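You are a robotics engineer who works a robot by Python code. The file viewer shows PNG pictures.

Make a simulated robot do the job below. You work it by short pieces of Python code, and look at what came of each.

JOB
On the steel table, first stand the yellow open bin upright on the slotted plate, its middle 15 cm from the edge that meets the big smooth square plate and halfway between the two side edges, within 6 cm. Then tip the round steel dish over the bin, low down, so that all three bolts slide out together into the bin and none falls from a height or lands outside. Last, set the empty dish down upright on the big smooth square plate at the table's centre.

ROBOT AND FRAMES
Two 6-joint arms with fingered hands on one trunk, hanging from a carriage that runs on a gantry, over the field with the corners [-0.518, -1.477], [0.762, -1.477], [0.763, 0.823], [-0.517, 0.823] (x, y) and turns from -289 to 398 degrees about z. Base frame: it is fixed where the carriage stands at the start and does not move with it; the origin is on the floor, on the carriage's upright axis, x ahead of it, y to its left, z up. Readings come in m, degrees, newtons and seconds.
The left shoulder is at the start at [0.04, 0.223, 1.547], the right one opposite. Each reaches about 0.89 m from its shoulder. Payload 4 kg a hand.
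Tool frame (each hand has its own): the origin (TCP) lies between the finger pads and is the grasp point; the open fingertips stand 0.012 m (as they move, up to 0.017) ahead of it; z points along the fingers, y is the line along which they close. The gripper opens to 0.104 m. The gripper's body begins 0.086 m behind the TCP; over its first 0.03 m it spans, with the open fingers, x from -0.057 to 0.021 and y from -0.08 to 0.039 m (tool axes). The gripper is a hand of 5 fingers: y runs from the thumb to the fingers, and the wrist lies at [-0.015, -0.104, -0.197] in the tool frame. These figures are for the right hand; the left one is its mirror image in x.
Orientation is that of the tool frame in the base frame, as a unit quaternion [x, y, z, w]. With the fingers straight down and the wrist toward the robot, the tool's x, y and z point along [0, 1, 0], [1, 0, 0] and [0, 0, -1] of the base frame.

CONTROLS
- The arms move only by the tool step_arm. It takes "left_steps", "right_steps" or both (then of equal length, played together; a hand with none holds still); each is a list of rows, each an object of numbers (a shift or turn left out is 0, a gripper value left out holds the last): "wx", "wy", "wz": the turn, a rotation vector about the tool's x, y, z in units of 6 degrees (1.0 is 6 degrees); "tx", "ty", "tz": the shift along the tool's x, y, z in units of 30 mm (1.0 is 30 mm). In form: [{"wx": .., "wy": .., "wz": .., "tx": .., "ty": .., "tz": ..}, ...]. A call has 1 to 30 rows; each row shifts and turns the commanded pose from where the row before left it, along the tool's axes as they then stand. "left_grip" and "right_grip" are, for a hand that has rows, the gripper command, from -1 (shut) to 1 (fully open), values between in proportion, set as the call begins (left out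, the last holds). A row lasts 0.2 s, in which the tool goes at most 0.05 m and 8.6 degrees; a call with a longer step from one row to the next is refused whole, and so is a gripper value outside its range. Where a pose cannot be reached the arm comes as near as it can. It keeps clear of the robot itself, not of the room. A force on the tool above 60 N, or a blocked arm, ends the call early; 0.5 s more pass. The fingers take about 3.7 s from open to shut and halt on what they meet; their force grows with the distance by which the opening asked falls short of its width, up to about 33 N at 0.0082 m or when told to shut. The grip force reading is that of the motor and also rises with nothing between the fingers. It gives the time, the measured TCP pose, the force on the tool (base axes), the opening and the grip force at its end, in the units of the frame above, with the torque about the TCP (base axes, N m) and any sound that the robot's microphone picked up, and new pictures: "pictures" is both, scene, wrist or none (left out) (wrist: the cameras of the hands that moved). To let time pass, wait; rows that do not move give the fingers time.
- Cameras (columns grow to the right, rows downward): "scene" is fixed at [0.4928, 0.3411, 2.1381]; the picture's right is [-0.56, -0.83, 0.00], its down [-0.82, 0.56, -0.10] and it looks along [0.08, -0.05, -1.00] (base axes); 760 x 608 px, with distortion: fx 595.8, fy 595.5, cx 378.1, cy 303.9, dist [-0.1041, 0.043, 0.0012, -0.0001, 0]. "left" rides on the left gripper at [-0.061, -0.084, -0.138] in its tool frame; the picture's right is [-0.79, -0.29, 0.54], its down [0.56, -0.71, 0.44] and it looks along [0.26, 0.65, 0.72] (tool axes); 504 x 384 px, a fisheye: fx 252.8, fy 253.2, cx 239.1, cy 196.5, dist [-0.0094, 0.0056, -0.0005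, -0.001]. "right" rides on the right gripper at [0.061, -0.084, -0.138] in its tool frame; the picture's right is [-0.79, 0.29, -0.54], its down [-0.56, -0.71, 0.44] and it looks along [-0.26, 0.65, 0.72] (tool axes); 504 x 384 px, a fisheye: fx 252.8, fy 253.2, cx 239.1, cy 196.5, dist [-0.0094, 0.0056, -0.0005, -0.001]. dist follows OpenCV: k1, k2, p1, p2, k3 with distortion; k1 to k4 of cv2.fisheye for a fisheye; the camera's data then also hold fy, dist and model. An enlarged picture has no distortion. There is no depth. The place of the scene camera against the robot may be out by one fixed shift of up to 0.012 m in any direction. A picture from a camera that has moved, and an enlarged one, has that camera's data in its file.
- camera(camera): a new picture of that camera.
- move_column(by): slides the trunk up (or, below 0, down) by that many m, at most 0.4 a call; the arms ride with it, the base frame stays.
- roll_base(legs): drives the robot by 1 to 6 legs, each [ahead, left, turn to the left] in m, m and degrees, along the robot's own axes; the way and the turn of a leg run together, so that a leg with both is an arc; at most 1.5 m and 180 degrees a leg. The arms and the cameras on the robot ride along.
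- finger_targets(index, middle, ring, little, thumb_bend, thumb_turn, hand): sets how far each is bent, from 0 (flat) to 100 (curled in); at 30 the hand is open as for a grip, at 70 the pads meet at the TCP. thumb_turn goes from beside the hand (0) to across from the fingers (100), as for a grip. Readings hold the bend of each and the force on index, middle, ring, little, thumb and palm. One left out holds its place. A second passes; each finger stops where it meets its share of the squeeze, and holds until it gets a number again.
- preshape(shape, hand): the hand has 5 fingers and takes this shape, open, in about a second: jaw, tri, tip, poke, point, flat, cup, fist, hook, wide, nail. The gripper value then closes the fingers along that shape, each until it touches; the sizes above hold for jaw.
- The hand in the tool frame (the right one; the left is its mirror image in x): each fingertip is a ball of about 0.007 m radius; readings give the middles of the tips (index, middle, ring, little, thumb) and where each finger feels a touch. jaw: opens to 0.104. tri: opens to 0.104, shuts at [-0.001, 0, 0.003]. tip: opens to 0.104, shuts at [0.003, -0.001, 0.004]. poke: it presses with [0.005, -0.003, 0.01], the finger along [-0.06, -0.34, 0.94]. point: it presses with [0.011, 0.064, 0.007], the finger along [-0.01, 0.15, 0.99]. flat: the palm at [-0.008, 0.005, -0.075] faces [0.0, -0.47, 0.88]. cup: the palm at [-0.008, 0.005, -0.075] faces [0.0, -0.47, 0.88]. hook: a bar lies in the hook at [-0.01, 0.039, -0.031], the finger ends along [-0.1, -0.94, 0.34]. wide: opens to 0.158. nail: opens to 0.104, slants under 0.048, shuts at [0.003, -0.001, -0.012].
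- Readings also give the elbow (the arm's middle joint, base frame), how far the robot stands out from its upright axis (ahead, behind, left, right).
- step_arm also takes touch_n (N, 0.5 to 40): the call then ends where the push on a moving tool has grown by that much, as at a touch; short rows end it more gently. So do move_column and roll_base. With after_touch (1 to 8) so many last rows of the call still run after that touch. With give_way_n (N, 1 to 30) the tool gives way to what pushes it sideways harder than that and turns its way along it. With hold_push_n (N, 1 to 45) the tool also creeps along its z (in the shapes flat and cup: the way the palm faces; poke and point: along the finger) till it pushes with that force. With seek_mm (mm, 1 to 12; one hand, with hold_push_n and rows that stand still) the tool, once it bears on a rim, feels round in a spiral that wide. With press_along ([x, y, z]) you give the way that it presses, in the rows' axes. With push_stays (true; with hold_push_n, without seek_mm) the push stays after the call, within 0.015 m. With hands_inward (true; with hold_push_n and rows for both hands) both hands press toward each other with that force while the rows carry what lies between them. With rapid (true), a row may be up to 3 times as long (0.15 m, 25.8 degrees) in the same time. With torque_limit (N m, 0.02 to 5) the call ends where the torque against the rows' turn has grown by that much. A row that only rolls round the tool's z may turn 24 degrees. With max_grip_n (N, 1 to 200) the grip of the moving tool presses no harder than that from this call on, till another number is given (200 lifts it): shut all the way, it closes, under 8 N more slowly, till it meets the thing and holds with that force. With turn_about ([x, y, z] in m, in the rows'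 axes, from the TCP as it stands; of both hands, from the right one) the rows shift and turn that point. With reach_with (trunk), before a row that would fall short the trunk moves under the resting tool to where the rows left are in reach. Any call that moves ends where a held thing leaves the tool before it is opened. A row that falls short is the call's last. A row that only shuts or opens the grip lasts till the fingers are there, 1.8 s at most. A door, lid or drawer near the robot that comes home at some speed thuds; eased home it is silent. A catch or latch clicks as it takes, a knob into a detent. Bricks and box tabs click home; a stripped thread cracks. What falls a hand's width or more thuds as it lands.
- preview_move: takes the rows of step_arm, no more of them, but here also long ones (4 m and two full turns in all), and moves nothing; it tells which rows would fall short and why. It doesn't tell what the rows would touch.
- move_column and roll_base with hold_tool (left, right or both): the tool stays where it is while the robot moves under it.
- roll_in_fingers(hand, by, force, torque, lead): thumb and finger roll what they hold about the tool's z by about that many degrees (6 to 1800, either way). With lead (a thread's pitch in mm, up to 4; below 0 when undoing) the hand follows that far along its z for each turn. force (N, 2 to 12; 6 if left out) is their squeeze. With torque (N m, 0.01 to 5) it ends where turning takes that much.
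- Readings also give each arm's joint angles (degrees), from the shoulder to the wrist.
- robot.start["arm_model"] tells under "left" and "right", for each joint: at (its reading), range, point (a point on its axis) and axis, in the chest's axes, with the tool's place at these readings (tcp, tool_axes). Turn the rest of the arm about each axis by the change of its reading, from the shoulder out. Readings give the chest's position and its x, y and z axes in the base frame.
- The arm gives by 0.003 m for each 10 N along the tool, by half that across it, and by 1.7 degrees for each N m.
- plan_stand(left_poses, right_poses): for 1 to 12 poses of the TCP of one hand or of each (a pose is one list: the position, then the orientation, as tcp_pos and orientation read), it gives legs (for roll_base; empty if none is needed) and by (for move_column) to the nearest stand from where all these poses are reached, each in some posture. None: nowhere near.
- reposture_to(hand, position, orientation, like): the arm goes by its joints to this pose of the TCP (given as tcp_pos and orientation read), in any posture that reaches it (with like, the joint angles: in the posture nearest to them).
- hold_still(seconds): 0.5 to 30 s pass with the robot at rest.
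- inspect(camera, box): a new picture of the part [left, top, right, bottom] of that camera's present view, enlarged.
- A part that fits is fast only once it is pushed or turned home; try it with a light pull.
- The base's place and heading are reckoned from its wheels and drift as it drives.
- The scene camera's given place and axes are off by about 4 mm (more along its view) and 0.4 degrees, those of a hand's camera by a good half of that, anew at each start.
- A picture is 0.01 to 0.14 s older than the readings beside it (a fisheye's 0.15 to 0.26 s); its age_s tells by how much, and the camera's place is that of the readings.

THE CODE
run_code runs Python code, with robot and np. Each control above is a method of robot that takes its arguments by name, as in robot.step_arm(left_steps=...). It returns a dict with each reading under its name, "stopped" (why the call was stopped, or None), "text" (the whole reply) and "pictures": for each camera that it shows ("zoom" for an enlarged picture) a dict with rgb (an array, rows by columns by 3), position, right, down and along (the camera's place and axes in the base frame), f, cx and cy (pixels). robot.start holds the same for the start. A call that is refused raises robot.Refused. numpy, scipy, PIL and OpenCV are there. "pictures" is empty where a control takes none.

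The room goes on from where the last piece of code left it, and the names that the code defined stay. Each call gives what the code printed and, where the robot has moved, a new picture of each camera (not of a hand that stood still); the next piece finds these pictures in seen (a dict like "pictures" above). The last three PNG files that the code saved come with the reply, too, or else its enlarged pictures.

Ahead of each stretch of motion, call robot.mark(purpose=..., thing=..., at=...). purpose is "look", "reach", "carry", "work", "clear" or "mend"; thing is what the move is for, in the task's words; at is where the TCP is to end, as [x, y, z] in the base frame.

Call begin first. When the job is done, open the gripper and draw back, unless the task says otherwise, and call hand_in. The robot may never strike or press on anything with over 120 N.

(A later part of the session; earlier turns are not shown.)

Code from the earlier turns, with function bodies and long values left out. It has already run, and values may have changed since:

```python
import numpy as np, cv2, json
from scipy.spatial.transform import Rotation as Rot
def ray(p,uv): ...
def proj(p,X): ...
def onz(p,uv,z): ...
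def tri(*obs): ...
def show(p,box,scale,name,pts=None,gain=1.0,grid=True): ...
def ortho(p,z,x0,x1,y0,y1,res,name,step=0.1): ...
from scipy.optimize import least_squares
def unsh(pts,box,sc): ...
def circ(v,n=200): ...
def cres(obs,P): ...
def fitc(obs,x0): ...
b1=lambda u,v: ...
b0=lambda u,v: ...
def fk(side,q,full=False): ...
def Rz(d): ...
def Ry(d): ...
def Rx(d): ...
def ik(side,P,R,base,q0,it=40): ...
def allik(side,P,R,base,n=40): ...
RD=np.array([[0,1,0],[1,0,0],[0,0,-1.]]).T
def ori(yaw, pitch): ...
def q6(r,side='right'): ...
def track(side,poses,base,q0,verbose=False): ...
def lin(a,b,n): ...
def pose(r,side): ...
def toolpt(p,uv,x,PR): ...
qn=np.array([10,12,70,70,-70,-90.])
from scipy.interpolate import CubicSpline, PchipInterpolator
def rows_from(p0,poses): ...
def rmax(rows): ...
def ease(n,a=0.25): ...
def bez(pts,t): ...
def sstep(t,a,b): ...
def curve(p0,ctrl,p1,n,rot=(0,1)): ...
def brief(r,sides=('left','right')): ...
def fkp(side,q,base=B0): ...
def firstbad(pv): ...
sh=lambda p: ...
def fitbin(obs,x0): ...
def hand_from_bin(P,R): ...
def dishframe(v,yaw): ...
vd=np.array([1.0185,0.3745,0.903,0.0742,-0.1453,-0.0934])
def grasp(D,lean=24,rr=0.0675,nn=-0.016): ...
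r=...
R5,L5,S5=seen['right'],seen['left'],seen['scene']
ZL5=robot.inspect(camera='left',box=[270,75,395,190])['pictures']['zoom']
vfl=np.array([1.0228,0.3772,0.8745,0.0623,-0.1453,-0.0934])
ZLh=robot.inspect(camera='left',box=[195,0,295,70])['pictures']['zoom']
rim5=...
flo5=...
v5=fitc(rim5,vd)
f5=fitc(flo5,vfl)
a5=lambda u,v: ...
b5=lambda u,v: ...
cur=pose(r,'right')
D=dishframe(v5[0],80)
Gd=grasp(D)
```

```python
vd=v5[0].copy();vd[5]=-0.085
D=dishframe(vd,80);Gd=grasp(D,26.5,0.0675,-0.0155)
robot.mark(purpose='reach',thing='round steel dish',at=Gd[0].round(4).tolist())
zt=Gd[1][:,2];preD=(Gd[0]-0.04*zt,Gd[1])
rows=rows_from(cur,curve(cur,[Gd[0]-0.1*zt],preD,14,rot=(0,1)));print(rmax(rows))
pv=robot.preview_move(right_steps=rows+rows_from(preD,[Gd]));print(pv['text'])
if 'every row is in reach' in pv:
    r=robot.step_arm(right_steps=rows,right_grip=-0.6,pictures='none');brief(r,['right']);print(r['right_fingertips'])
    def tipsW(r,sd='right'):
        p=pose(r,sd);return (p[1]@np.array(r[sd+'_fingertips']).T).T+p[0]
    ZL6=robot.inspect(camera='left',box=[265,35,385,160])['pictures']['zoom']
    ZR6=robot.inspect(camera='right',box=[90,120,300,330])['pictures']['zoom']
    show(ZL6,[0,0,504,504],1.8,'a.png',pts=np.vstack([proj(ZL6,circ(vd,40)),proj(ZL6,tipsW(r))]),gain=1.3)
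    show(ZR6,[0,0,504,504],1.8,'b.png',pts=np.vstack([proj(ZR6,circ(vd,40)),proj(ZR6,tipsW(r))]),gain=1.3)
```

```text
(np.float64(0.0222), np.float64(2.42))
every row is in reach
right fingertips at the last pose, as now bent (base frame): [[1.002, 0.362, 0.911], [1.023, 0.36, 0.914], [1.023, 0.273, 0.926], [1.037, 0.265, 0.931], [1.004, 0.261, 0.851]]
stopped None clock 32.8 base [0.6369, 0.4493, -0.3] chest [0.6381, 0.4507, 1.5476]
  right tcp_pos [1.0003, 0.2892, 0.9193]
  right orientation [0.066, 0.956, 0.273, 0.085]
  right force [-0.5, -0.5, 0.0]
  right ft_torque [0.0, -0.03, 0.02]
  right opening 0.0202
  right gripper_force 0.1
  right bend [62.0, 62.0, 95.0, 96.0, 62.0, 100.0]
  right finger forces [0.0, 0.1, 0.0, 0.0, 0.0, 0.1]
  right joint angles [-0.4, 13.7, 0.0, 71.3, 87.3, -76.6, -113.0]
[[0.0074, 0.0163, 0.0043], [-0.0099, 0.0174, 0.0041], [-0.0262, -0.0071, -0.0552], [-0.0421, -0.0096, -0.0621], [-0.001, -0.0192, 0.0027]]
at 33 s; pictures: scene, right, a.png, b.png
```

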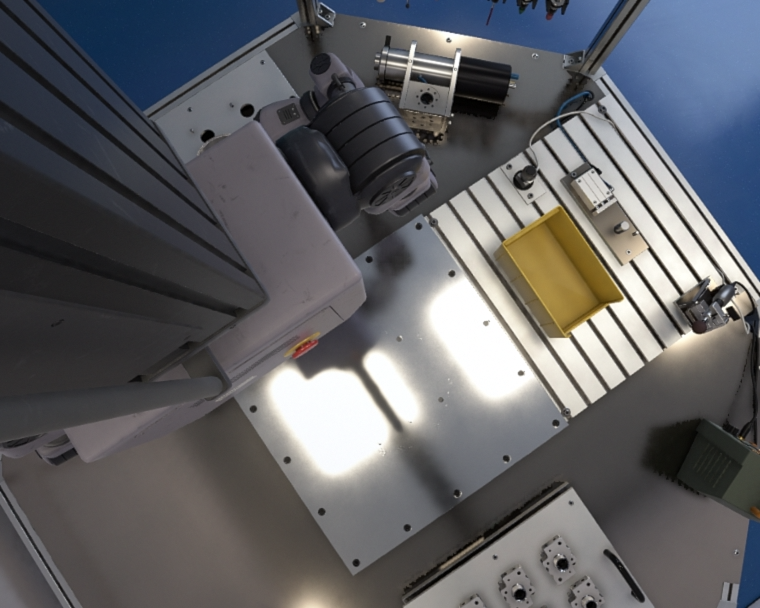

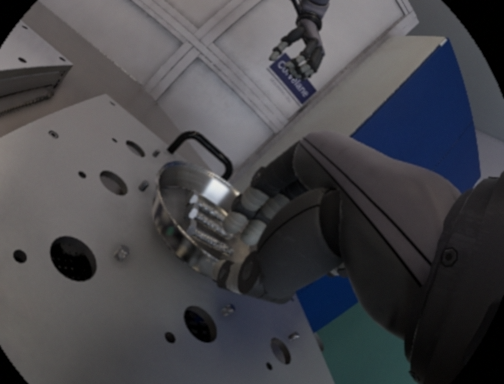

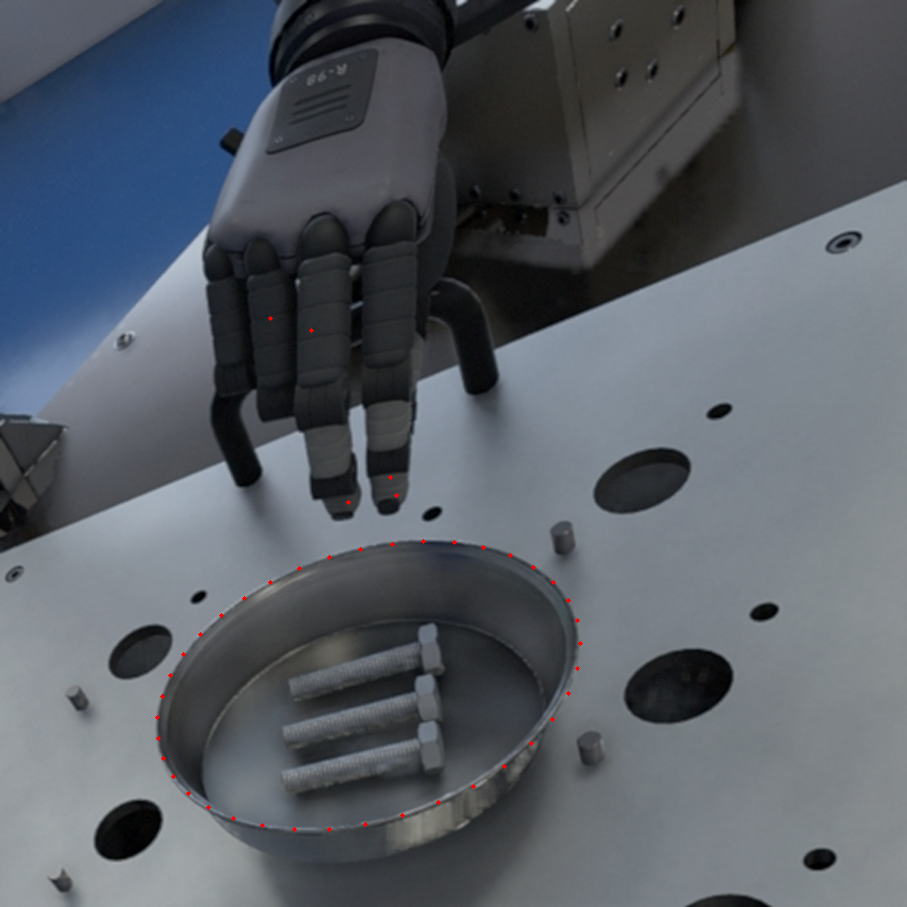

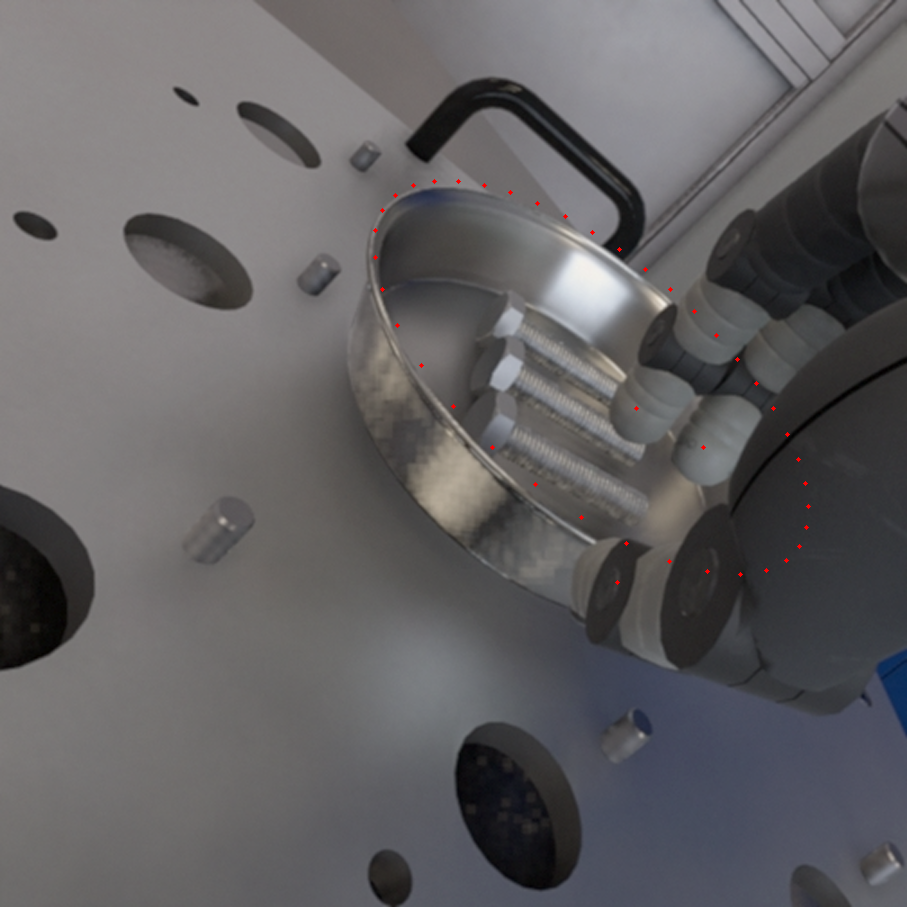

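```python
rim6=[(ZR6,unsh([(440,187),(395,200),(370,240),(374,300),(400,362),(450,428),(520,495),(585,540),(520,203),(600,243),(660,292)],[0,0],1.8))]
flo6=[(ZR6,unsh([(390,288),(440,280),(490,291),(570,334),(620,372),(700,497)],[0,0],1.8))]
v6=fitc(rim6+rim5[:1],vd);f6=fitc(flo6+flo5[:1],vfl);print(v6,f6);print(fitc(rim6+rim5,vd),fitc(flo6+flo5,vfl))
print('hole',tri((ZR6,(390/1.8,877/1.8)),b5(462,292)),tri((ZR6,(518/1.8,806/1.8)),a5(394,888)))
vd=fitc(rim6+rim6+rim5,vd)[0];D=dishframe(vd,80);Gd=grasp(D,26.5,0.0675,-0.015);print(vd,Gd[0])
cur=pose(r,'right')
r=robot.step_arm(right_steps=rows_from(cur,lin(cur,Gd,6)),touch_n=3,pictures='none');brief(r,['right']);print(tipsW(r).round(4))
ZL7=robot.inspect(camera='left',box=[275,55,385,160])['pictures']['zoom']
ZR7=robot.inspect(camera='right',box=[90,100,300,330])['pictures']['zoom']
show(ZL7,[0,0,504,504],1.8,'a.png',pts=np.vstack([proj(ZL7,circ(vd,40))]),gain=1.3)
show(ZR7,[0,0,504,504],1.8,'b.png',pts=np.vstack([proj(ZR7,circ(vd,40))]),gain=1.3)
```

```text
(array([ 1.0176,  0.3763,  0.9025,  0.075 , -0.1392, -0.1028]), np.float64(0.0005)) (array([ 1.0213,  0.3822,  0.8687,  0.0649, -0.1724, -0.1209]), np.float64(0.0006))
(array([ 1.0168,  0.3739,  0.9048,  0.0748, -0.1547, -0.0902]), np.float64(0.0011)) (array([ 1.0207,  0.3792,  0.8753,  0.064 , -0.1356, -0.0388]), np.float64(0.0011))
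hole (array([0.9931, 0.2451, 0.8577]), [0.0007, 0.0007]) (array([1.0227, 0.2711, 0.8537]), [0.0015, 0.0015])
[ 1.017   0.3737  0.9044  0.0748 -0.1529 -0.0918] [1.00863585 0.30884311 0.88193058]
stopped None clock 35.2 base [0.6369, 0.4493, -0.3] chest [0.6381, 0.4507, 1.5476]
  right tcp_pos [1.0071, 0.3096, 0.8805]
  right orientation [0.062, 0.955, 0.278, 0.086]
  right force [0.6, 1.0, 0.4]
  right ft_torque [0.0, 0.02, 0.0]
  right opening 0.0202
  right gripper_force 0.1
  right bend [62.0, 62.0, 95.0, 96.0, 62.0, 100.0]
  right finger forces [0.1, 0.1, 0.1, 0.1, 0.0, 0.0]
  right joint angles [7.3, 10.1, 0.0, 54.0, 86.1, -76.3, -123.3]
[[1.0019 0.3267 0.8848]
 [1.0188 0.3247 0.8878]
 [1.0212 0.2706 0.9259]
 [1.0352 0.2623 0.9324]
 [1.0073 0.2948 0.868 ]]
at 35 s; pictures: scene, right, a.png, b.png
```

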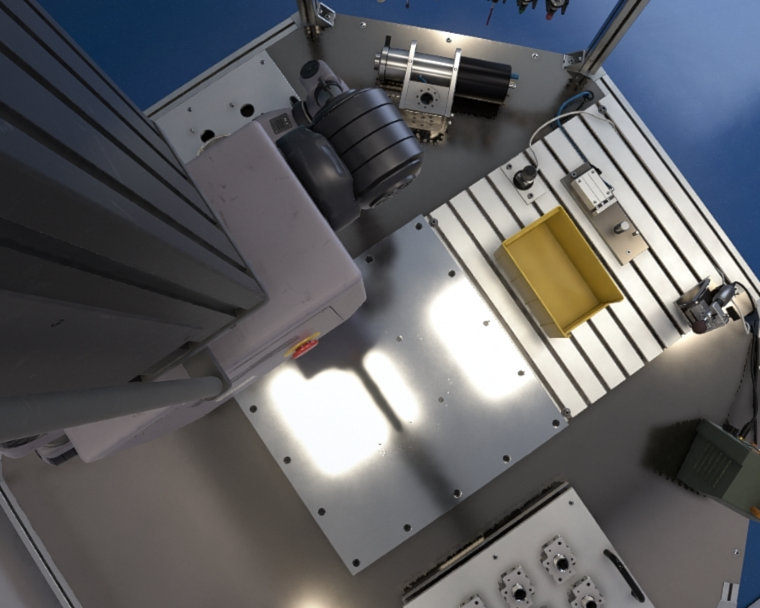

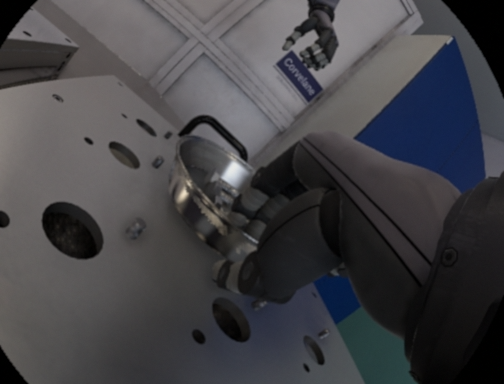

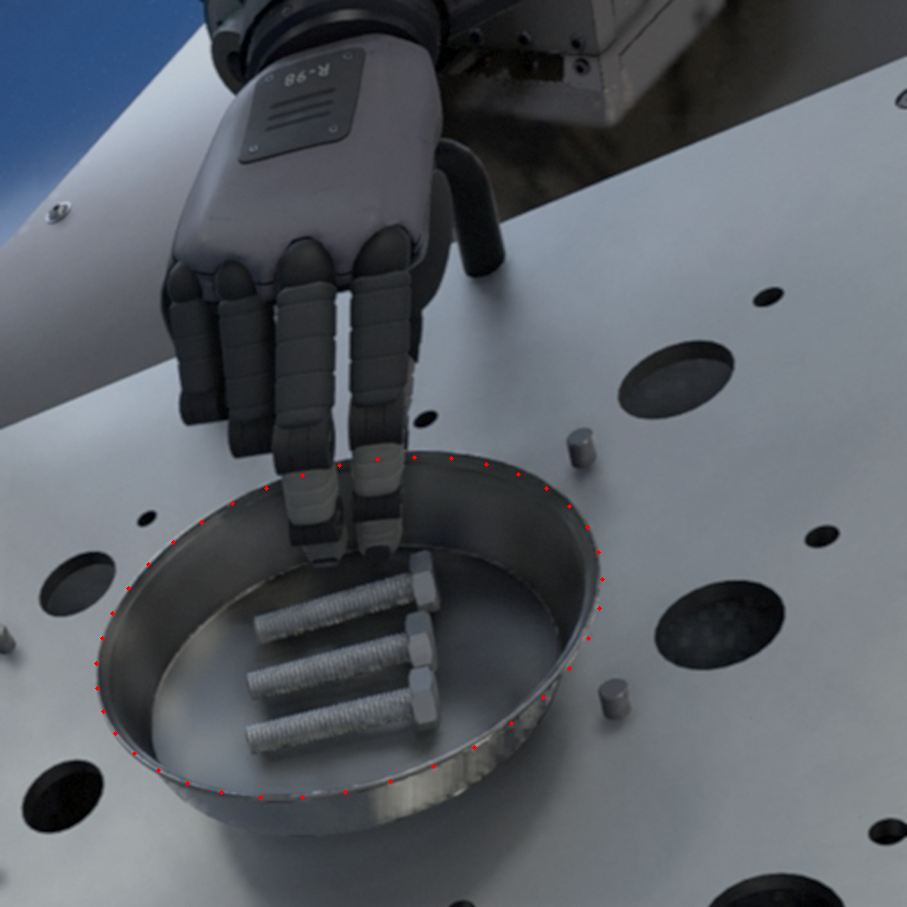

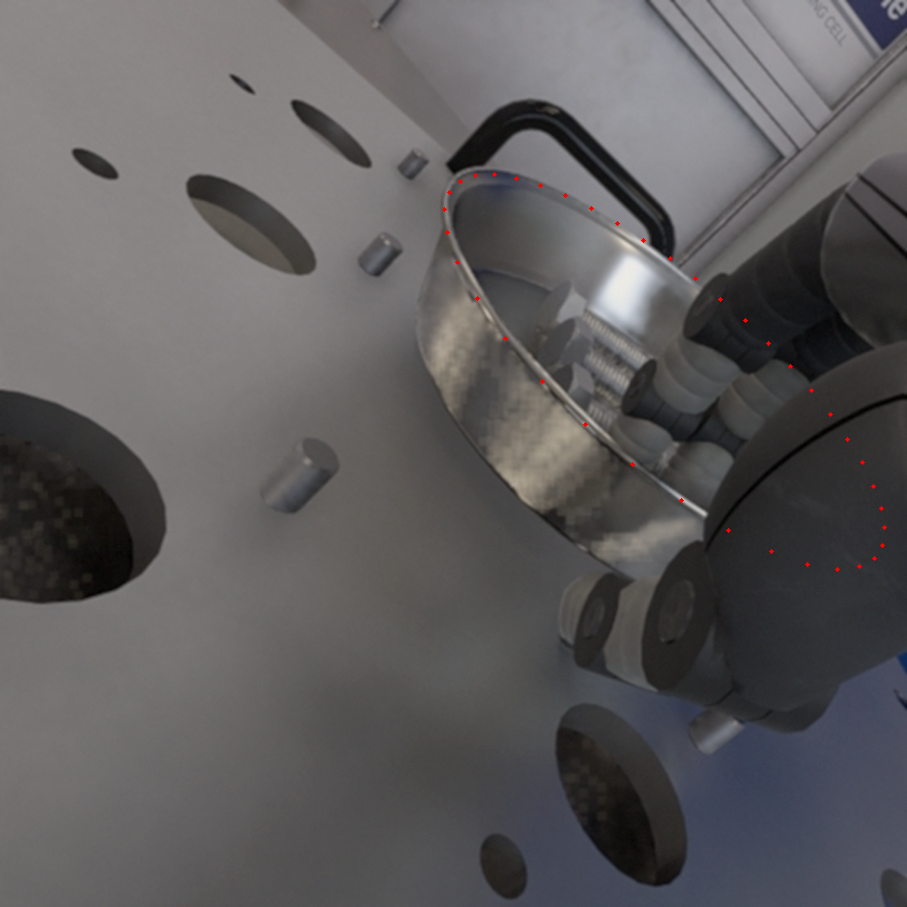

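```python
bot=[(ZR7,unsh([(420,345),(435,385),(470,440),(520,497),(590,551),(625,575)],[0,0],1.8))]
def cD(D,rr,nn,n=200):
    th=np.linspace(0,2*np.pi,n);return D[0]+(D[1]@np.stack([rr*np.cos(th),rr*np.sin(th),np.full(n,nn)])).T
o=least_squares(lambda v:cres(bot,cD(D,*v)),[0.064,-0.03],x_scale=.01);print('bottom edge',o.x,o.fun.std())
for rr in(0.063,0.065): print(rr,least_squares(lambda v:cres(bot,cD(D,rr,v[0])),[-0.03],x_scale=.01).x)
cur=pose(r,'right')
for n,t in dict(thumb=[0,-0.002,0.003],finger=[0,0.0,0.004]).items(): print(n,D[1].T@(cur[0]+cur[1]@t-D[0]))
```

```text
bottom edge [ 0.06677997 -0.02719392] 0.00022232665973822383
0.063 [-0.0301479]
0.065 [-0.02857453]
thumb [-0.06761222  0.00183342 -0.01982295]
finger [-0.06537619  0.00184607 -0.01982448]
at 35 s; pictures: none, as the robot has not moved
```

```python
r=robot.step_arm(right_steps=[{}],right_grip=-1,pictures='none');brief(r,['right']);print(r['right_fingertips'],r.get('right_mean force'))
ZL7=robot.inspect(camera='left',box=[275,55,385,160])['pictures']['zoom']
ZR7=robot.inspect(camera='right',box=[90,100,300,330])['pictures']['zoom']
show(ZL7,[0,0,504,504],1.8,'a.png',pts=np.vstack([proj(ZL7,circ(vd,40))]),gain=1.3)
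show(ZR7,[0,0,504,504],1.8,'b.png',pts=np.vstack([proj(ZR7,circ(vd,40))]),gain=1.3)
```

```text
stopped None clock 37.0 base [0.6369, 0.4493, -0.3] chest [0.6381, 0.4507, 1.5476]
  right tcp_pos [1.0069, 0.3097, 0.8805]
  right orientation [0.061, 0.955, 0.278, 0.085]
  right force [0.7, 1.0, 0.3]
  right ft_torque [0.06, 0.0, 0.03]
  right opening 0.0
  right gripper_force 33.4
  right bend [70.0, 70.0, 100.0, 100.0, 70.0, 100.0]
  right finger forces [19.1, 14.7, 0.0, 0.0, 32.4, 0.0]
  right joint angles [7.2, 10.1, 0.0, 54.0, 86.0, -76.4, -123.3]
right_touch [[0.0074, -0.0001, 0.0037], [-0.0111, 0.0021, 0.0028], None, None, [0.0001, -0.0019, 0.0034]]
[[0.0059, 0.0041, 0.0045], [-0.0098, 0.006, 0.0034], [-0.0265, -0.0071, -0.0627], [-0.0422, -0.0102, -0.0681], [-0.0006, -0.007, 0.0016]] [0.17, 0.21, 0.14]
at 37 s; pictures: scene, right, a.png, b.png
```

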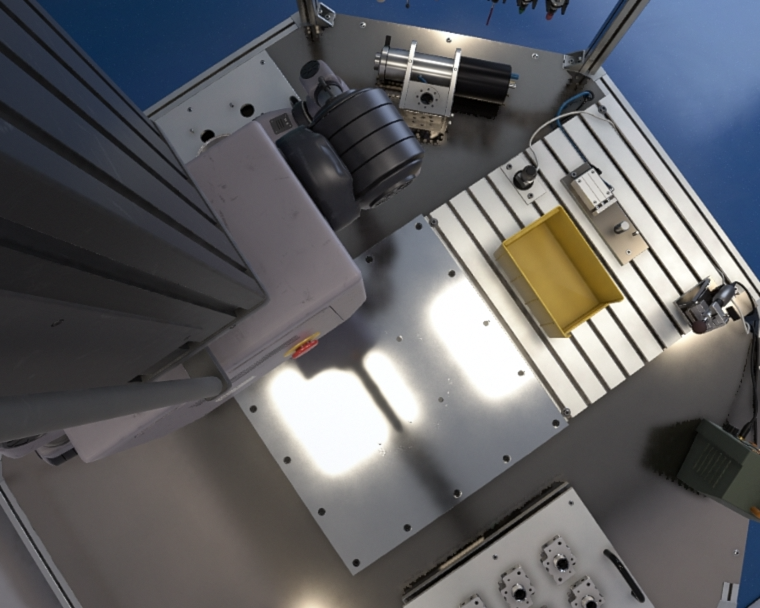

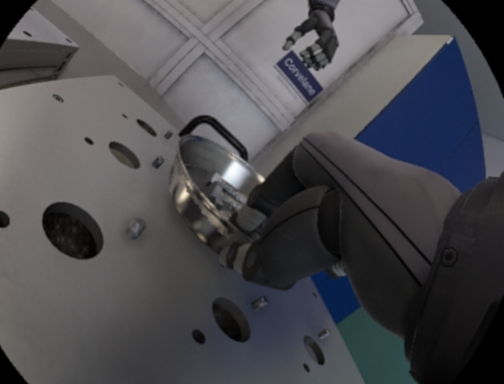

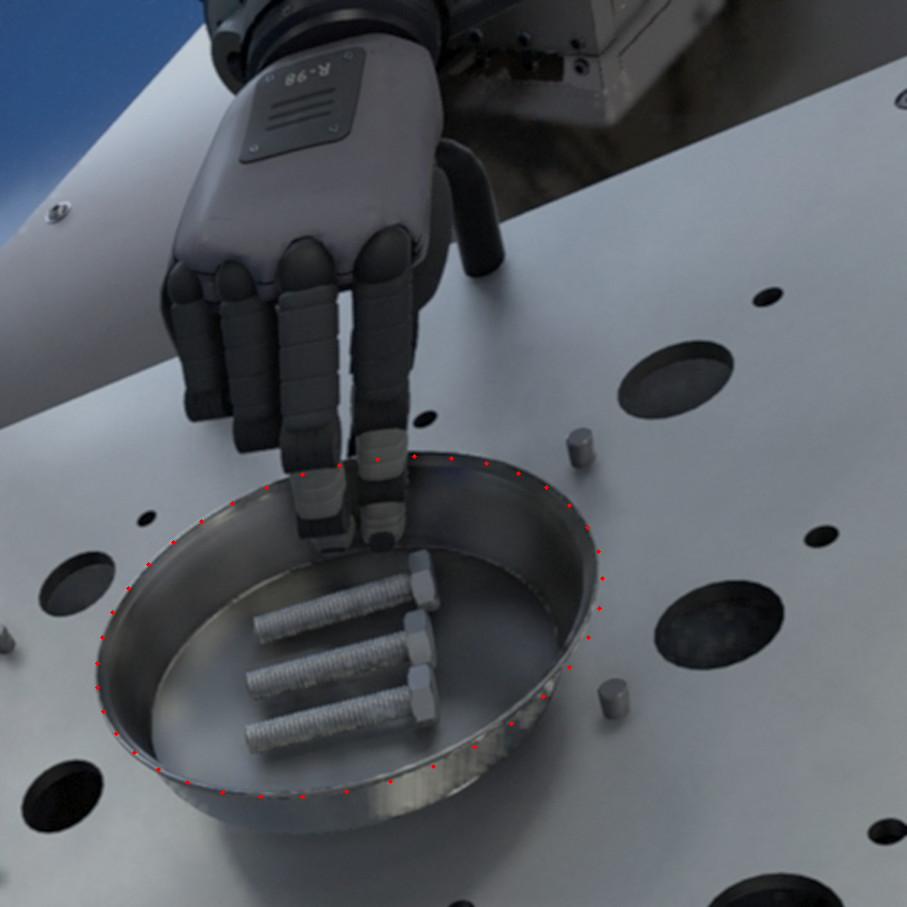

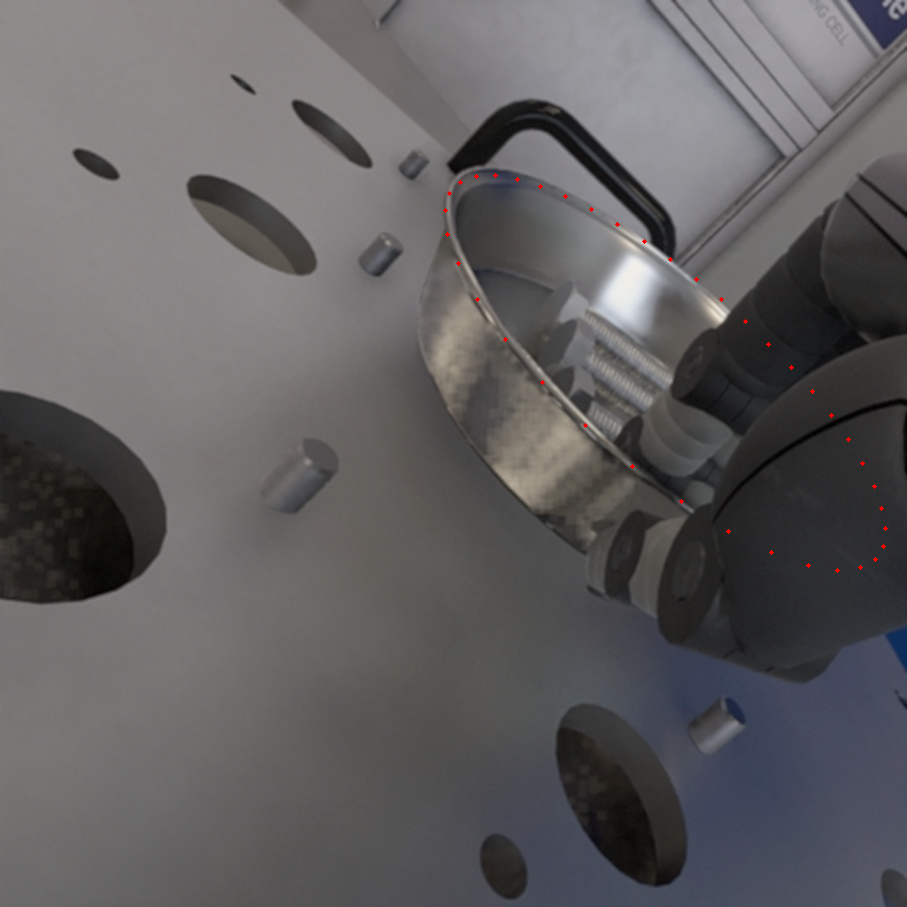

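```python
pGd=pose(r,'right');D0=D;Td0=(D[1].T@(pGd[0]-D[0]),D[1].T@pGd[1])
robot.mark(purpose='carry',thing='round steel dish',at=[0.42,-0.16,1.02])
Rl=Rot.from_rotvec(D[1][:,0]*np.radians(5)).as_matrix()@Rot.from_rotvec(D[1][:,1]*np.radians(-2)).as_matrix();print(Rl@D[1][:,2])
tgt=(pGd[0]+[0,0,0.042],Rl@pGd[1])
r=robot.step_arm(right_steps=rows_from(pGd,curve(pGd,[],tgt,7,rot=(0.2,1))),pictures='none');brief(r,['right']);print(r['right_fingertips'])
def dish_from_hand(p,Td):
    R=p[1]@Td[1].T;return p[0]-R@Td[0],R
Dn=dish_from_hand(pose(r,'right'),Td0)
ZL7=robot.inspect(camera='left',box=[275,55,385,160])['pictures']['zoom']
ZR7=robot.inspect(camera='right',box=[90,100,300,330])['pictures']['zoom']
show(ZL7,[0,0,504,504],1.8,'a.png',pts=proj(ZL7,cD(Dn,0.0745,0,40)),gain=1.3)
show(ZR7,[0,0,504,504],1.8,'b.png',pts=proj(ZR7,cD(Dn,0.0745,0,40)),gain=1.3)
```

```text
[-0.07034041 -0.13919909  0.98776305]
stopped None clock 39.0 base [0.6369, 0.4493, -0.3] chest [0.6381, 0.4507, 1.5476]
  right tcp_pos [1.0073, 0.3099, 0.9222]
  right orientation [0.069, 0.951, 0.299, 0.044]
  right force [0.5, -0.1, -3.3]
  right ft_torque [-0.27, -0.02, -0.01]
  right opening 0.0
  right gripper_force 33.1
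  right bend [70.0, 70.0, 100.0, 100.0, 70.0, 100.0]
  right finger forces [20.6, 15.6, 0.0, 0.0, 36.3, 0.0]
  right joint angles [3.4, 11.7, 0.0, 66.6, 86.9, -79.7, -110.0]
right_touch [[0.0073, -0.0005, 0.0024], [-0.0108, 0.0032, 0.0033], None, None, [0.0003, -0.0025, 0.0036]]
[[0.0059, 0.0041, 0.0045], [-0.0101, 0.0068, 0.0042], [-0.0276, -0.0043, -0.0665], [-0.0426, -0.0066, -0.0715], [-0.0006, -0.007, 0.0016]]
at 39 s; pictures: scene, right, a.png, b.png
```

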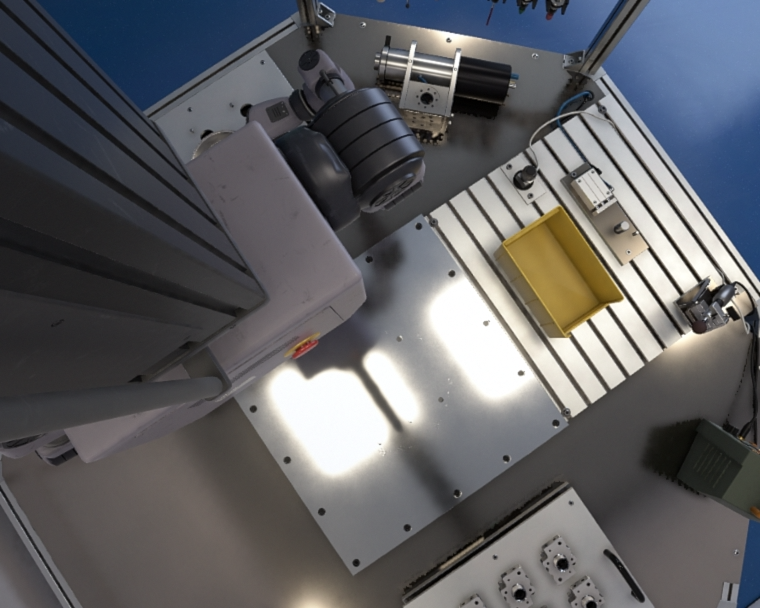

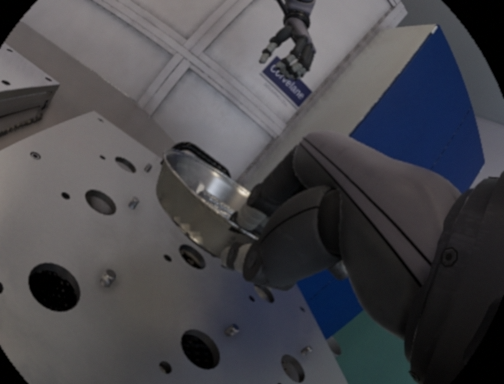

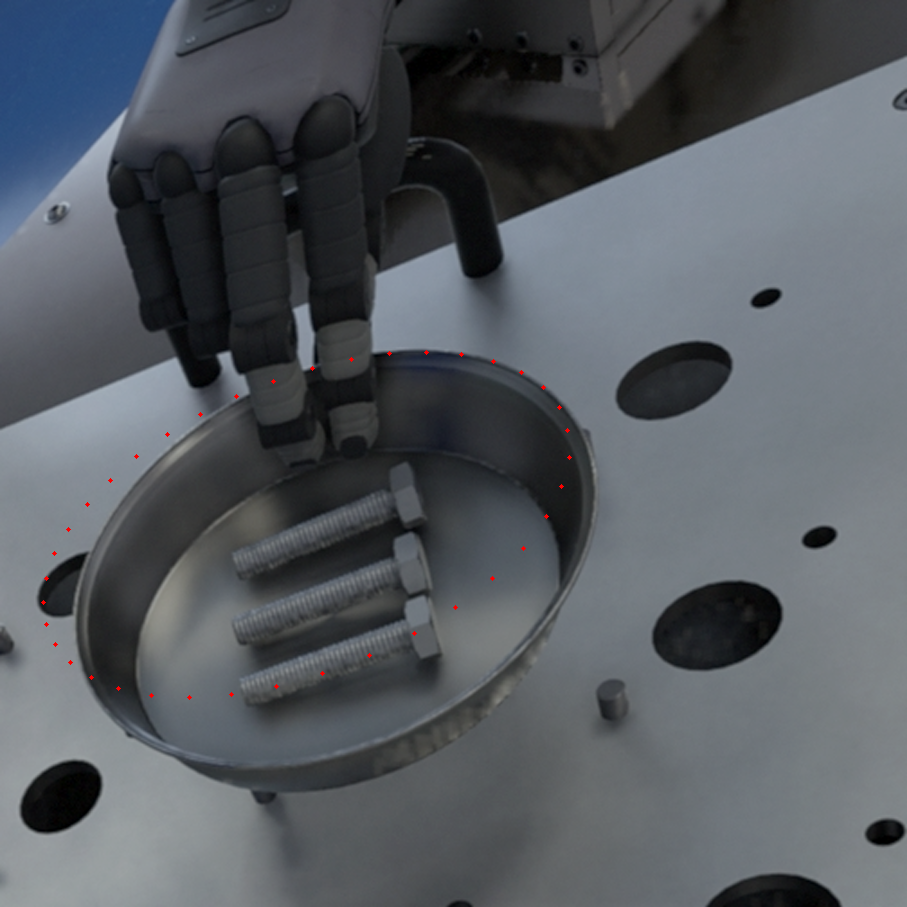

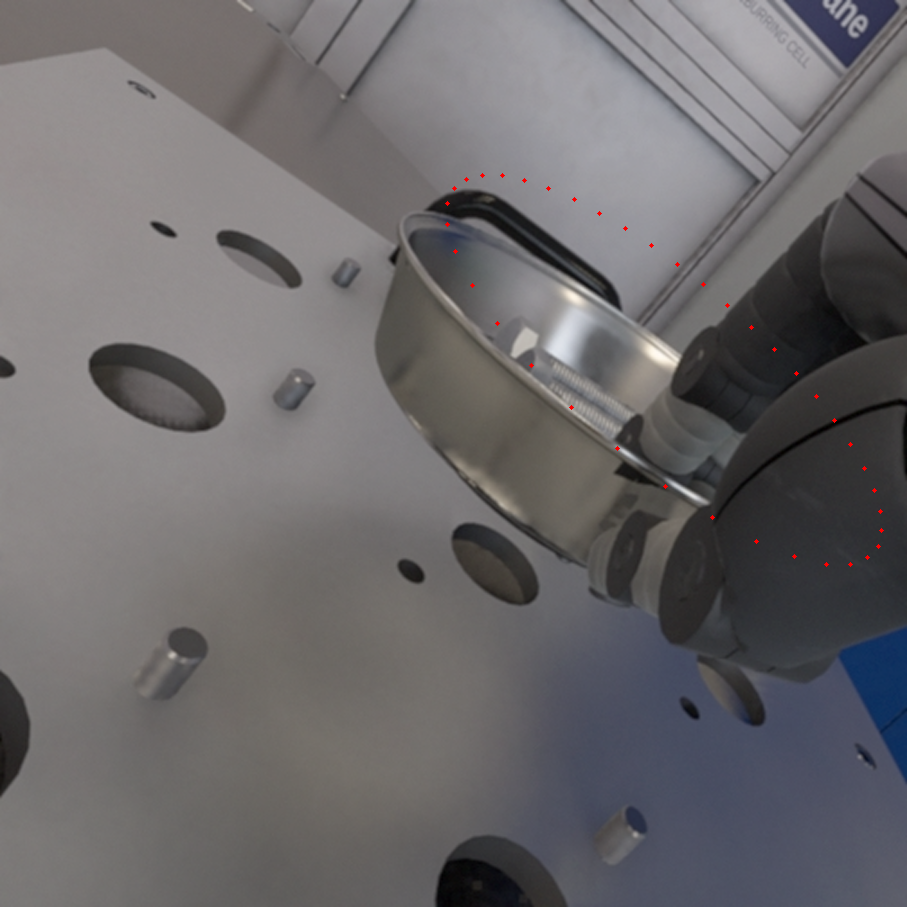

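```python
def fitdish(obs,Dg,hand):
    n=Dg[1][:,2];x0=np.r_[Dg[0],0,0]
    def mk(v): return v[:3],Dg[1]@Rx(v[3])@Ry(v[4])
    pin=hand[0]+hand[1]@[-0.001,-0.001,0.003]
    def res(v):
        Dd=mk(v);l=Dd[1].T@(pin-Dd[0])
        return np.r_[cres(obs,cD(Dd,0.0747,0)),0.7*(np.hypot(l[0],l[1])-0.0665),0.3*(l[2]+0.0198)]
    o=least_squares(res,x0,x_scale=[.01]*3+[5,5]);P,R=mk(o.x);l=R.T@(pin-P)
    R=R@Rz(np.degrees(np.arctan2(-l[1],-l[0])))
    print('rms',o.fun.std().round(4),'centre',P.round(4),'pinch',(R.T@(pin-P)).round(4),'u',R[:,0].round(3),'n',R[:,2].round(3))
    Td=(R.T@(hand[0]-P),R.T@hand[1]);print('hand in dish yaw,pitch,roll',Rot.from_matrix(Td[1]@RD.T).as_euler('ZYX',degrees=True).round(1))
    return (P,R),Td
cur=pose(r,'right')
obs=[(ZL7,unsh([(425,349),(500,362),(560,400),(594,460),(592,535),(555,615),(480,690),(380,745),(270,767),(170,752),(100,698),(76,625),(95,540),(160,455),(230,402)],[0,0],1.8)),
     (ZR7,unsh([(415,212),(399,230),(412,270),(450,315),(510,370),(580,430),(680,495),(460,222),(520,252),(600,300),(670,350)],[0,0],1.8))]
D1,Td1=fitdish(obs,(Dn[0],Dn[1]@Ry(10)),cur)
print(Rot.from_matrix(D1[1]).as_euler('ZYX',degrees=True))
```

```text
rms 0.0007 centre [1.0137 0.3758 0.9342] pinch [-0.0646  0.     -0.0181] u [ 0.1    0.994 -0.048] n [-0.071  0.055  0.996]
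hand in dish yaw,pitch,roll [ -5.1 -37.5   2.6]
[84.25748819  2.73713192 -4.37754636]
at 39 s; pictures: none, as the robot has not moved
```

```python
TH=[0,20,35,50,60,70,90,105,120,135]
f_l=PchipInterpolator(TH,[0.06,0.052,0.048,0.046,0.042,0.031,0.0,-0.015,-0.02,-0.02])
f_h=PchipInterpolator(TH,[0.195,0.158,0.118,0.074,0.046,0.035,0.033,0.044,0.07,0.105])
f_yaw=PchipInterpolator([0,20,40,135],[68,82,90,90])
def dish_at(th,binC=binC):
    R=Rz(float(f_yaw(th)))@Ry(th)
    c=binC+[-0.002,float(f_l(th))-0.0745*np.cos(np.radians(th)),float(f_h(th))+0.0745*np.sin(np.radians(th))]
    return c,R
PIN=np.array([-0.001,-0.001,0.003])
def Td_lean(Td,dl): # dl: degrees by which the sag has relaxed
    R=Ry(dl)@Td[1];return Td[0]+Td[1]@PIN-R@PIN,R
def hand_from(Dd,Td): return Dd[0]+Dd[1]@Td[0],Dd[1]@Td[1]
f_rel=PchipInterpolator([0,30,60,90,115,135],[0,0,3,11,18,20])
HP=np.array([[x,y,z] for x in(0.02,-0.015,-0.05) for y,z in[(0.035,-0.005),(0.045,-0.02),(0.05,-0.03),(0.05,-0.045),(0.046,-0.06),(0.04,-0.08),(0.02,-0.11),(-0.02,-0.15),(-0.025,0.0),(-0.045,-0.04)]])
def clear(Dd,Hp,binC=binC):
    Pd=np.vstack([cD(Dd,a,b,72) for a,b in[(0.0747,0),(0.069,-0.015),(0.064,-0.03),(0.052,-0.031),(0.042,-0.04),(0.03,-0.04),(0.015,-0.04)]]);Ph=Hp[0]+HP@Hp[1].T
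    o=[]
    for P in(Pd,Ph):
        Q=P-binC;dz=np.maximum(Q[:,2]-0.127,0);dy=np.abs(Q[:,1])-0.072
        d=np.hypot(dy,dz)-0.002;d[(dz==0)&(dy>0)]*=-1;o.append(round(d.min(),3))
    return o+[round(Pd[:,2].min()-binC[2],3)]
ths=[0,10,20,30,40,50,60,70,80,90,100,110,115,120]
path=[hand_from(dish_at(t),Td_lean(Td1,f_rel(t))) for t in ths]
for t,Hp in zip(ths,path): print(t,Hp[0].round(3),[ [float(x) for x in clear(dish_from_hand(Hp,Td_lean(Td1,f_rel(t)+e)),Hp)] for e in(-6,0,6)])
setD=(np.array([0.426,0.36,0.843+0.04]),Rz(70));setH=hand_from(setD,Td_lean(Td1,8))
for base in [(x,y,0,1.547) for x in(0.04,0.09,0.14) for y in (0.29,0.32,0.35,0.38)]:
    ok,m,sv,Q=track('right',path,base,qn);q,e,_=ik('right',*setH,base,qn)
    print(base,ok,m,sv,Q[0].round(0),Q[6].round(0),Q[-1].round(0),'j2min',Q[:,1].min().round(),'j4min',Q[:,2].min().round(),'set',q.round(0))
```

```text
0 [ 0.405 -0.147  1.006] [[0.027, 0.038, 0.144], [0.03, 0.038, 0.155], [0.033, 0.038, 0.157]]
10 [ 0.413 -0.155  1.014] [[0.027, 0.054, 0.134], [0.03, 0.054, 0.145], [0.033, 0.054, 0.156]]
20 [ 0.42  -0.156  1.018] [[0.024, 0.063, 0.122], [0.028, 0.063, 0.132], [0.032, 0.063, 0.142]]
30 [ 0.426 -0.152  1.015] [[0.018, 0.064, 0.101], [0.021, 0.064, 0.111], [0.024, 0.064, 0.123]]
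40 [ 0.429 -0.142  1.008] [[0.013, 0.058, 0.078], [0.017, 0.058, 0.087], [0.015, 0.058, 0.097]]
50 [ 0.429 -0.128  0.998] [[0.012, 0.048, 0.056], [0.014, 0.048, 0.063], [0.015, 0.048, 0.071]]
60 [ 0.429 -0.113  0.986] [[0.016, 0.042, 0.035], [0.019, 0.042, 0.04], [0.017, 0.042, 0.046]]
70 [ 0.429 -0.103  0.987] [[0.021, 0.05, 0.029], [0.024, 0.05, 0.035], [0.026, 0.05, 0.039]]
80 [ 0.429 -0.096  0.994] [[0.024, 0.04, 0.03], [0.028, 0.04, 0.033], [0.031, 0.04, 0.038]]
90 [ 0.429 -0.087  0.998] [[0.019, 0.029, 0.032], [0.03, 0.029, 0.033], [0.034, 0.029, 0.035]]
100 [ 0.429 -0.074  1.005] [[0.015, 0.018, 0.04], [0.025, 0.018, 0.039], [0.036, 0.018, 0.039]]
110 [ 0.429 -0.056  1.013] [[0.016, 0.012, 0.055], [0.026, 0.012, 0.051], [0.036, 0.012, 0.048]]
115 [ 0.429 -0.046  1.018] [[0.017, 0.01, 0.065], [0.028, 0.01, 0.06], [0.038, 0.01, 0.056]]
120 [ 0.429 -0.035  1.024] [[0.019, 0.01, 0.076], [0.029, 0.01, 0.07], [0.041, 0.01, 0.065]]
(0.04, 0.29, 0, 1.547) True 9.3 0.036 [  10.   42.   41.  119.  -92. -115.] [  2.  21.  92.  32. -91. -86.] [  8. -14.  51. -80. -83. -56.] j2min -14.0 j4min 41.0 set [  -1.   -8.   64.   69.  -57. -105.]
(0.04, 0.32, 0, 1.547) False 12.2 0.001 [  12.   44.   39.  120.  -95. -115.] [  3.  25.  89.  36. -89. -87.] [  7. -11.  53. -78. -81. -58.] j2min -11.0 j4min 36.0 set [  -1.   -4.   65.   72.  -59. -105.]
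(0.04, 0.35, 0, 1.547) False 10.0 0.023 [  20.   43.   26.  116. -105. -118.] [  4.  29.  86.  40. -88. -89.] [  7.  -8.  55. -75. -80. -59.] j2min -8.0 j4min 26.0 set [  -1.   -1.   66.   76.  -60. -105.]
(0.04, 0.38, 0, 1.547) False 3.5 0.027 [  22.   44.   24.  117. -111. -116.] [  5.  32.  82.  43. -86. -92.] [  6.  -5.  55. -72. -78. -60.] j2min -5.0 j4min 24.0 set [  -1.    3.   65.   79.  -61. -106.]
(0.09, 0.29, 0, 1.547) True 8.0 0.055 [  -3.   47.   52.  129.  -87. -116.] [ -7.  24. 101.  36. -89. -82.] [ -1. -15.  62. -82. -82. -58.] j2min -15.0 j4min 52.0 set [  -9.   -8.   72.   69.  -58. -106.]
(0.09, 0.32, 0, 1.547) True 11.2 0.032 [   6.   46.   38.  124.  -96. -120.] [ -7.  29.  99.  40. -87. -83.] [ -2. -12.  63. -79. -81. -59.] j2min -12.0 j4min 38.0 set [  -9.   -5.   73.   72.  -59. -105.]
(0.09, 0.35, 0, 1.547) False 11.9 0.02 [  12.   46.   28.  121. -103. -121.] [ -7.  34.  96.  45. -84. -84.] [ -2.  -9.  65. -76. -79. -61.] j2min -9.0 j4min 28.0 set [  -9.   -1.   74.   75.  -60. -105.]
(0.09, 0.38, 0, 1.547) False 7.9 0.008 [  10.   47.   32.  125. -107. -116.] [ -7.  37.  92.  49. -82. -87.] [ -2.  -5.  66. -73. -78. -62.] j2min -5.0 j4min 32.0 set [  -9.    3.   74.   79.  -61. -106.]
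(0.14, 0.29, 0, 1.547) True 6.8 0.063 [ -14.   50.   59.  136.  -84. -119.] [-17.  29. 109.  38. -85. -78.] [-10. -16.  70. -84. -80. -58.] j2min -16.0 j4min 59.0 set [ -16.   -9.   78.   69.  -58. -107.]
(0.14, 0.32, 0, 1.547) True 10.2 0.048 [  -7.   50.   48.  133.  -92. -121.] [-18.  34. 107.  44. -82. -79.] [-10. -13.  71. -81. -79. -59.] j2min -13.0 j4min 48.0 set [ -17.   -5.   79.   72.  -59. -107.]
(0.14, 0.35, 0, 1.547) True 12.3 0.015 [   7.   48.   28.  123. -103. -127.] [-18.  39. 104.  49. -78. -80.] [-10.  -9.  73. -77. -78. -61.] j2min -9.0 j4min 28.0 set [ -17.   -1.   80.   76.  -60. -107.]
(0.14, 0.38, 0, 1.547) False -73.4 0.006 [  23.   46.    5.  110. -115. -133.] [  78.   35.  -62.   41.  -28. -160.] [  61.   -2.  -55.   92.   65. -182.] j2min -2.0 j4min -71.0 set [ -17.    3.   80.   80.  -61. -107.]
at 39 s; pictures: none, as the robot has not moved
```

```python
KEY=np.array([ # centre x,y,z, yaw, tilt
[0.470,0.285,1.022,76,0],[0.442,0.06,1.028,72,0],[0.432,-0.055,1.025,72,10],[0.430,-0.089,1.008,77,22],[0.430,-0.085,0.987,85,35],[0.430,-0.074,0.957,90,50],[0.430,-0.071,0.947,90,55]])
def keypath(KEY,n,a=0.2,wr=0.0045):
    d=np.hypot(np.linalg.norm(np.diff(KEY[:,:3],axis=0),axis=1),wr*np.linalg.norm(np.diff(KEY[:,3:5],axis=0),axis=1));sK=np.r_[0,np.cumsum(d)]/d.sum()
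    return PchipInterpolator(sK,KEY)(ease(n,a))
K=keypath(KEY,28)
path=[hand_from((k[:3],Rz(k[3])@Ry(k[4])),Td_lean(Td1,f_rel(k[4]))) for k in K]
for k,Hp in list(zip(K,path))[8:]: print(k.round(3),[ [float(x) for x in clear(dish_from_hand(Hp,Td_lean(Td1,f_rel(k[4])+e)),Hp)] for e in(-5,0,5)])
path2=path+[hand_from(dish_at(t),Td_lean(Td1,f_rel(t))) for t in ths[6:]]
for base in [(0.08,0.35,0,1.547),(0.10,0.36,0,1.547),(0.10,0.38,0,1.547),(0.13,0.36,0,1.547)]:
    ok,m,sv,Q=track('right',path2,base,qn);print(base,ok,m,sv,Q.min(0).round(),Q.max(0).round(),np.abs(np.diff(Q[:28],axis=0)).max(0).round())
cur=pose(r,'right');car=hand_from((np.array([1.008,0.376,1.022]),Rz(76)),Td1)
rows=rows_from(cur,curve(cur,[],car,8));print(rmax(rows),car[0])
r=robot.step_arm(right_steps=rows,pictures='none');brief(r,['right'])
Dn=dish_from_hand(pose(r,'right'),Td1)
ZL7=robot.inspect(camera='left',box=[260,10,380,130])['pictures']['zoom']
ZR7=robot.inspect(camera='right',box=[90,100,300,330])['pictures']['zoom']
show(ZL7,[0,0,504,504],1.5,'a.png',pts=proj(ZL7,cD(Dn,0.0745,0,40)),gain=1.3)
show(ZR7,[0,0,504,504],1.8,'b.png',pts=proj(ZR7,cD(Dn,0.0745,0,40)),gain=1.3)
```

```text
[ 0.447  0.112  1.028 72.285  0.   ] [[0.063, 0.043, 0.153], [0.063, 0.043, 0.162], [0.064, 0.043, 0.164]]
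[ 0.445  0.088  1.028 72.085  0.   ] [[0.048, 0.042, 0.153], [0.049, 0.042, 0.162], [0.05, 0.042, 0.164]]
[4.4200e-01 6.4000e-02 1.0280e+00 7.2002e+01 0.0000e+00] [[0.037, 0.044, 0.153], [0.039, 0.044, 0.162], [0.042, 0.044, 0.164]]
[4.400e-01 3.900e-02 1.028e+00 7.200e+01 4.220e-01] [[0.03, 0.055, 0.152], [0.033, 0.055, 0.162], [0.035, 0.055, 0.164]]
[4.380e-01 1.400e-02 1.028e+00 7.200e+01 1.870e+00] [[0.027, 0.067, 0.151], [0.033, 0.067, 0.16], [0.037, 0.067, 0.165]]
[ 4.350e-01 -1.100e-02  1.027e+00  7.200e+01  4.076e+00] [[0.022, 0.056, 0.149], [0.03, 0.056, 0.158], [0.038, 0.056, 0.166]]
[ 4.340e-01 -3.400e-02  1.026e+00  7.200e+01  6.749e+00] [[0.018, 0.05, 0.147], [0.027, 0.05, 0.156], [0.036, 0.05, 0.165]]
[ 4.320e-01 -5.300e-02  1.025e+00  7.200e+01  9.604e+00] [[0.019, 0.054, 0.144], [0.029, 0.054, 0.153], [0.036, 0.054, 0.162]]
[ 4.3100e-01 -6.9000e-02  1.0220e+00  7.2728e+01  1.3065e+01] [[0.021, 0.057, 0.139], [0.027, 0.057, 0.147], [0.036, 0.057, 0.156]]
[ 0.43  -0.083  1.015 74.785 17.617] [[0.028, 0.06, 0.13], [0.032, 0.06, 0.138], [0.035, 0.06, 0.147]]
[ 0.43  -0.089  1.008 77.128 22.255] [[0.023, 0.063, 0.12], [0.027, 0.063, 0.129], [0.03, 0.063, 0.137]]
[ 0.43  -0.088  1.001 79.856 26.68 ] [[0.019, 0.063, 0.11], [0.023, 0.063, 0.119], [0.027, 0.063, 0.128]]
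[ 0.43  -0.087  0.994 82.908 31.185] [[0.017, 0.062, 0.1], [0.02, 0.062, 0.109], [0.021, 0.062, 0.118]]
[ 4.3000e-01 -8.5000e-02  9.8600e-01  8.5351e+01  3.5788e+01] [[0.014, 0.061, 0.09], [0.018, 0.061, 0.098], [0.017, 0.061, 0.107]]
[ 4.3000e-01 -8.2000e-02  9.7700e-01  8.7498e+01  4.0482e+01] [[0.013, 0.057, 0.079], [0.016, 0.057, 0.086], [0.016, 0.057, 0.094]]
[ 4.3000e-01 -7.8000e-02  9.6700e-01  8.9215e+01  4.5038e+01] [[0.012, 0.053, 0.068], [0.015, 0.053, 0.075], [0.016, 0.053, 0.082]]
[ 4.3000e-01 -7.5000e-02  9.5900e-01  8.9970e+01  4.9074e+01] [[0.012, 0.049, 0.059], [0.014, 0.049, 0.065], [0.016, 0.049, 0.072]]
[ 4.3000e-01 -7.3000e-02  9.5200e-01  9.0000e+01  5.2256e+01] [[0.012, 0.047, 0.052], [0.014, 0.047, 0.058], [0.017, 0.047, 0.064]]
[ 4.3000e-01 -7.1000e-02  9.4800e-01  9.0000e+01  5.4303e+01] [[0.013, 0.045, 0.048], [0.015, 0.045, 0.053], [0.017, 0.045, 0.059]]
[ 4.30e-01 -7.10e-02  9.47e-01  9.00e+01  5.50e+01] [[0.013, 0.045, 0.046], [0.015, 0.045, 0.051], [0.017, 0.045, 0.057]]
(0.08, 0.35, 0, 1.547) True 14.6 0.058 [ -10.   -8.   59.  -76.  -89. -109.] [  1.  51.  97. 124. -69. -60.] [2. 4. 5. 8. 3. 3.]
(0.1, 0.36, 0, 1.547) True 15.5 0.057 [ -13.   -8.   59.  -75.  -88. -112.] [ -3.  53.  99. 127. -68. -61.] [2. 4. 5. 8. 3. 3.]
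(0.1, 0.38, 0, 1.547) True 17.8 0.047 [ -13.   -5.   51.  -73.  -90. -114.] [  3.  53.  98. 127. -69. -62.] [2. 3. 6. 7. 4. 3.]
(0.13, 0.36, 0, 1.547) True 15.1 0.061 [ -19.   -8.   63.  -76.  -87. -114.] [ -9.  57. 104. 132. -66. -61.] [2. 4. 5. 9. 3. 4.]
(np.float64(0.0132), np.float64(1.5)) [0.99122342 0.31264123 1.0069026 ]
stopped None clock 41.1 base [0.6369, 0.4493, -0.3] chest [0.638, 0.4507, 1.5476]
  right tcp_pos [0.9923, 0.31, 1.0071]
  right orientation [0.15, 0.935, 0.32, 0.032]
  right force [-0.6, 0.0, -4.5]
  right ft_torque [-0.24, 0.1, 0.01]
  right opening 0.0
  right gripper_force 33.2
  right bend [69.0, 71.0, 100.0, 100.0, 70.0, 100.0]
  right finger forces [20.4, 12.2, 0.1, 0.0, 36.2, 0.0]
  right joint angles [-10.4, 16.5, 0.0, 95.3, 91.7, -71.0, -88.1]
right_touch [[0.0091, 0.0053, -0.014], [-0.0104, -0.0011, 0.0017], None, None, [0.0018, -0.0044, 0.0043]]
at 41 s; pictures: scene, right, a.png, b.png
```

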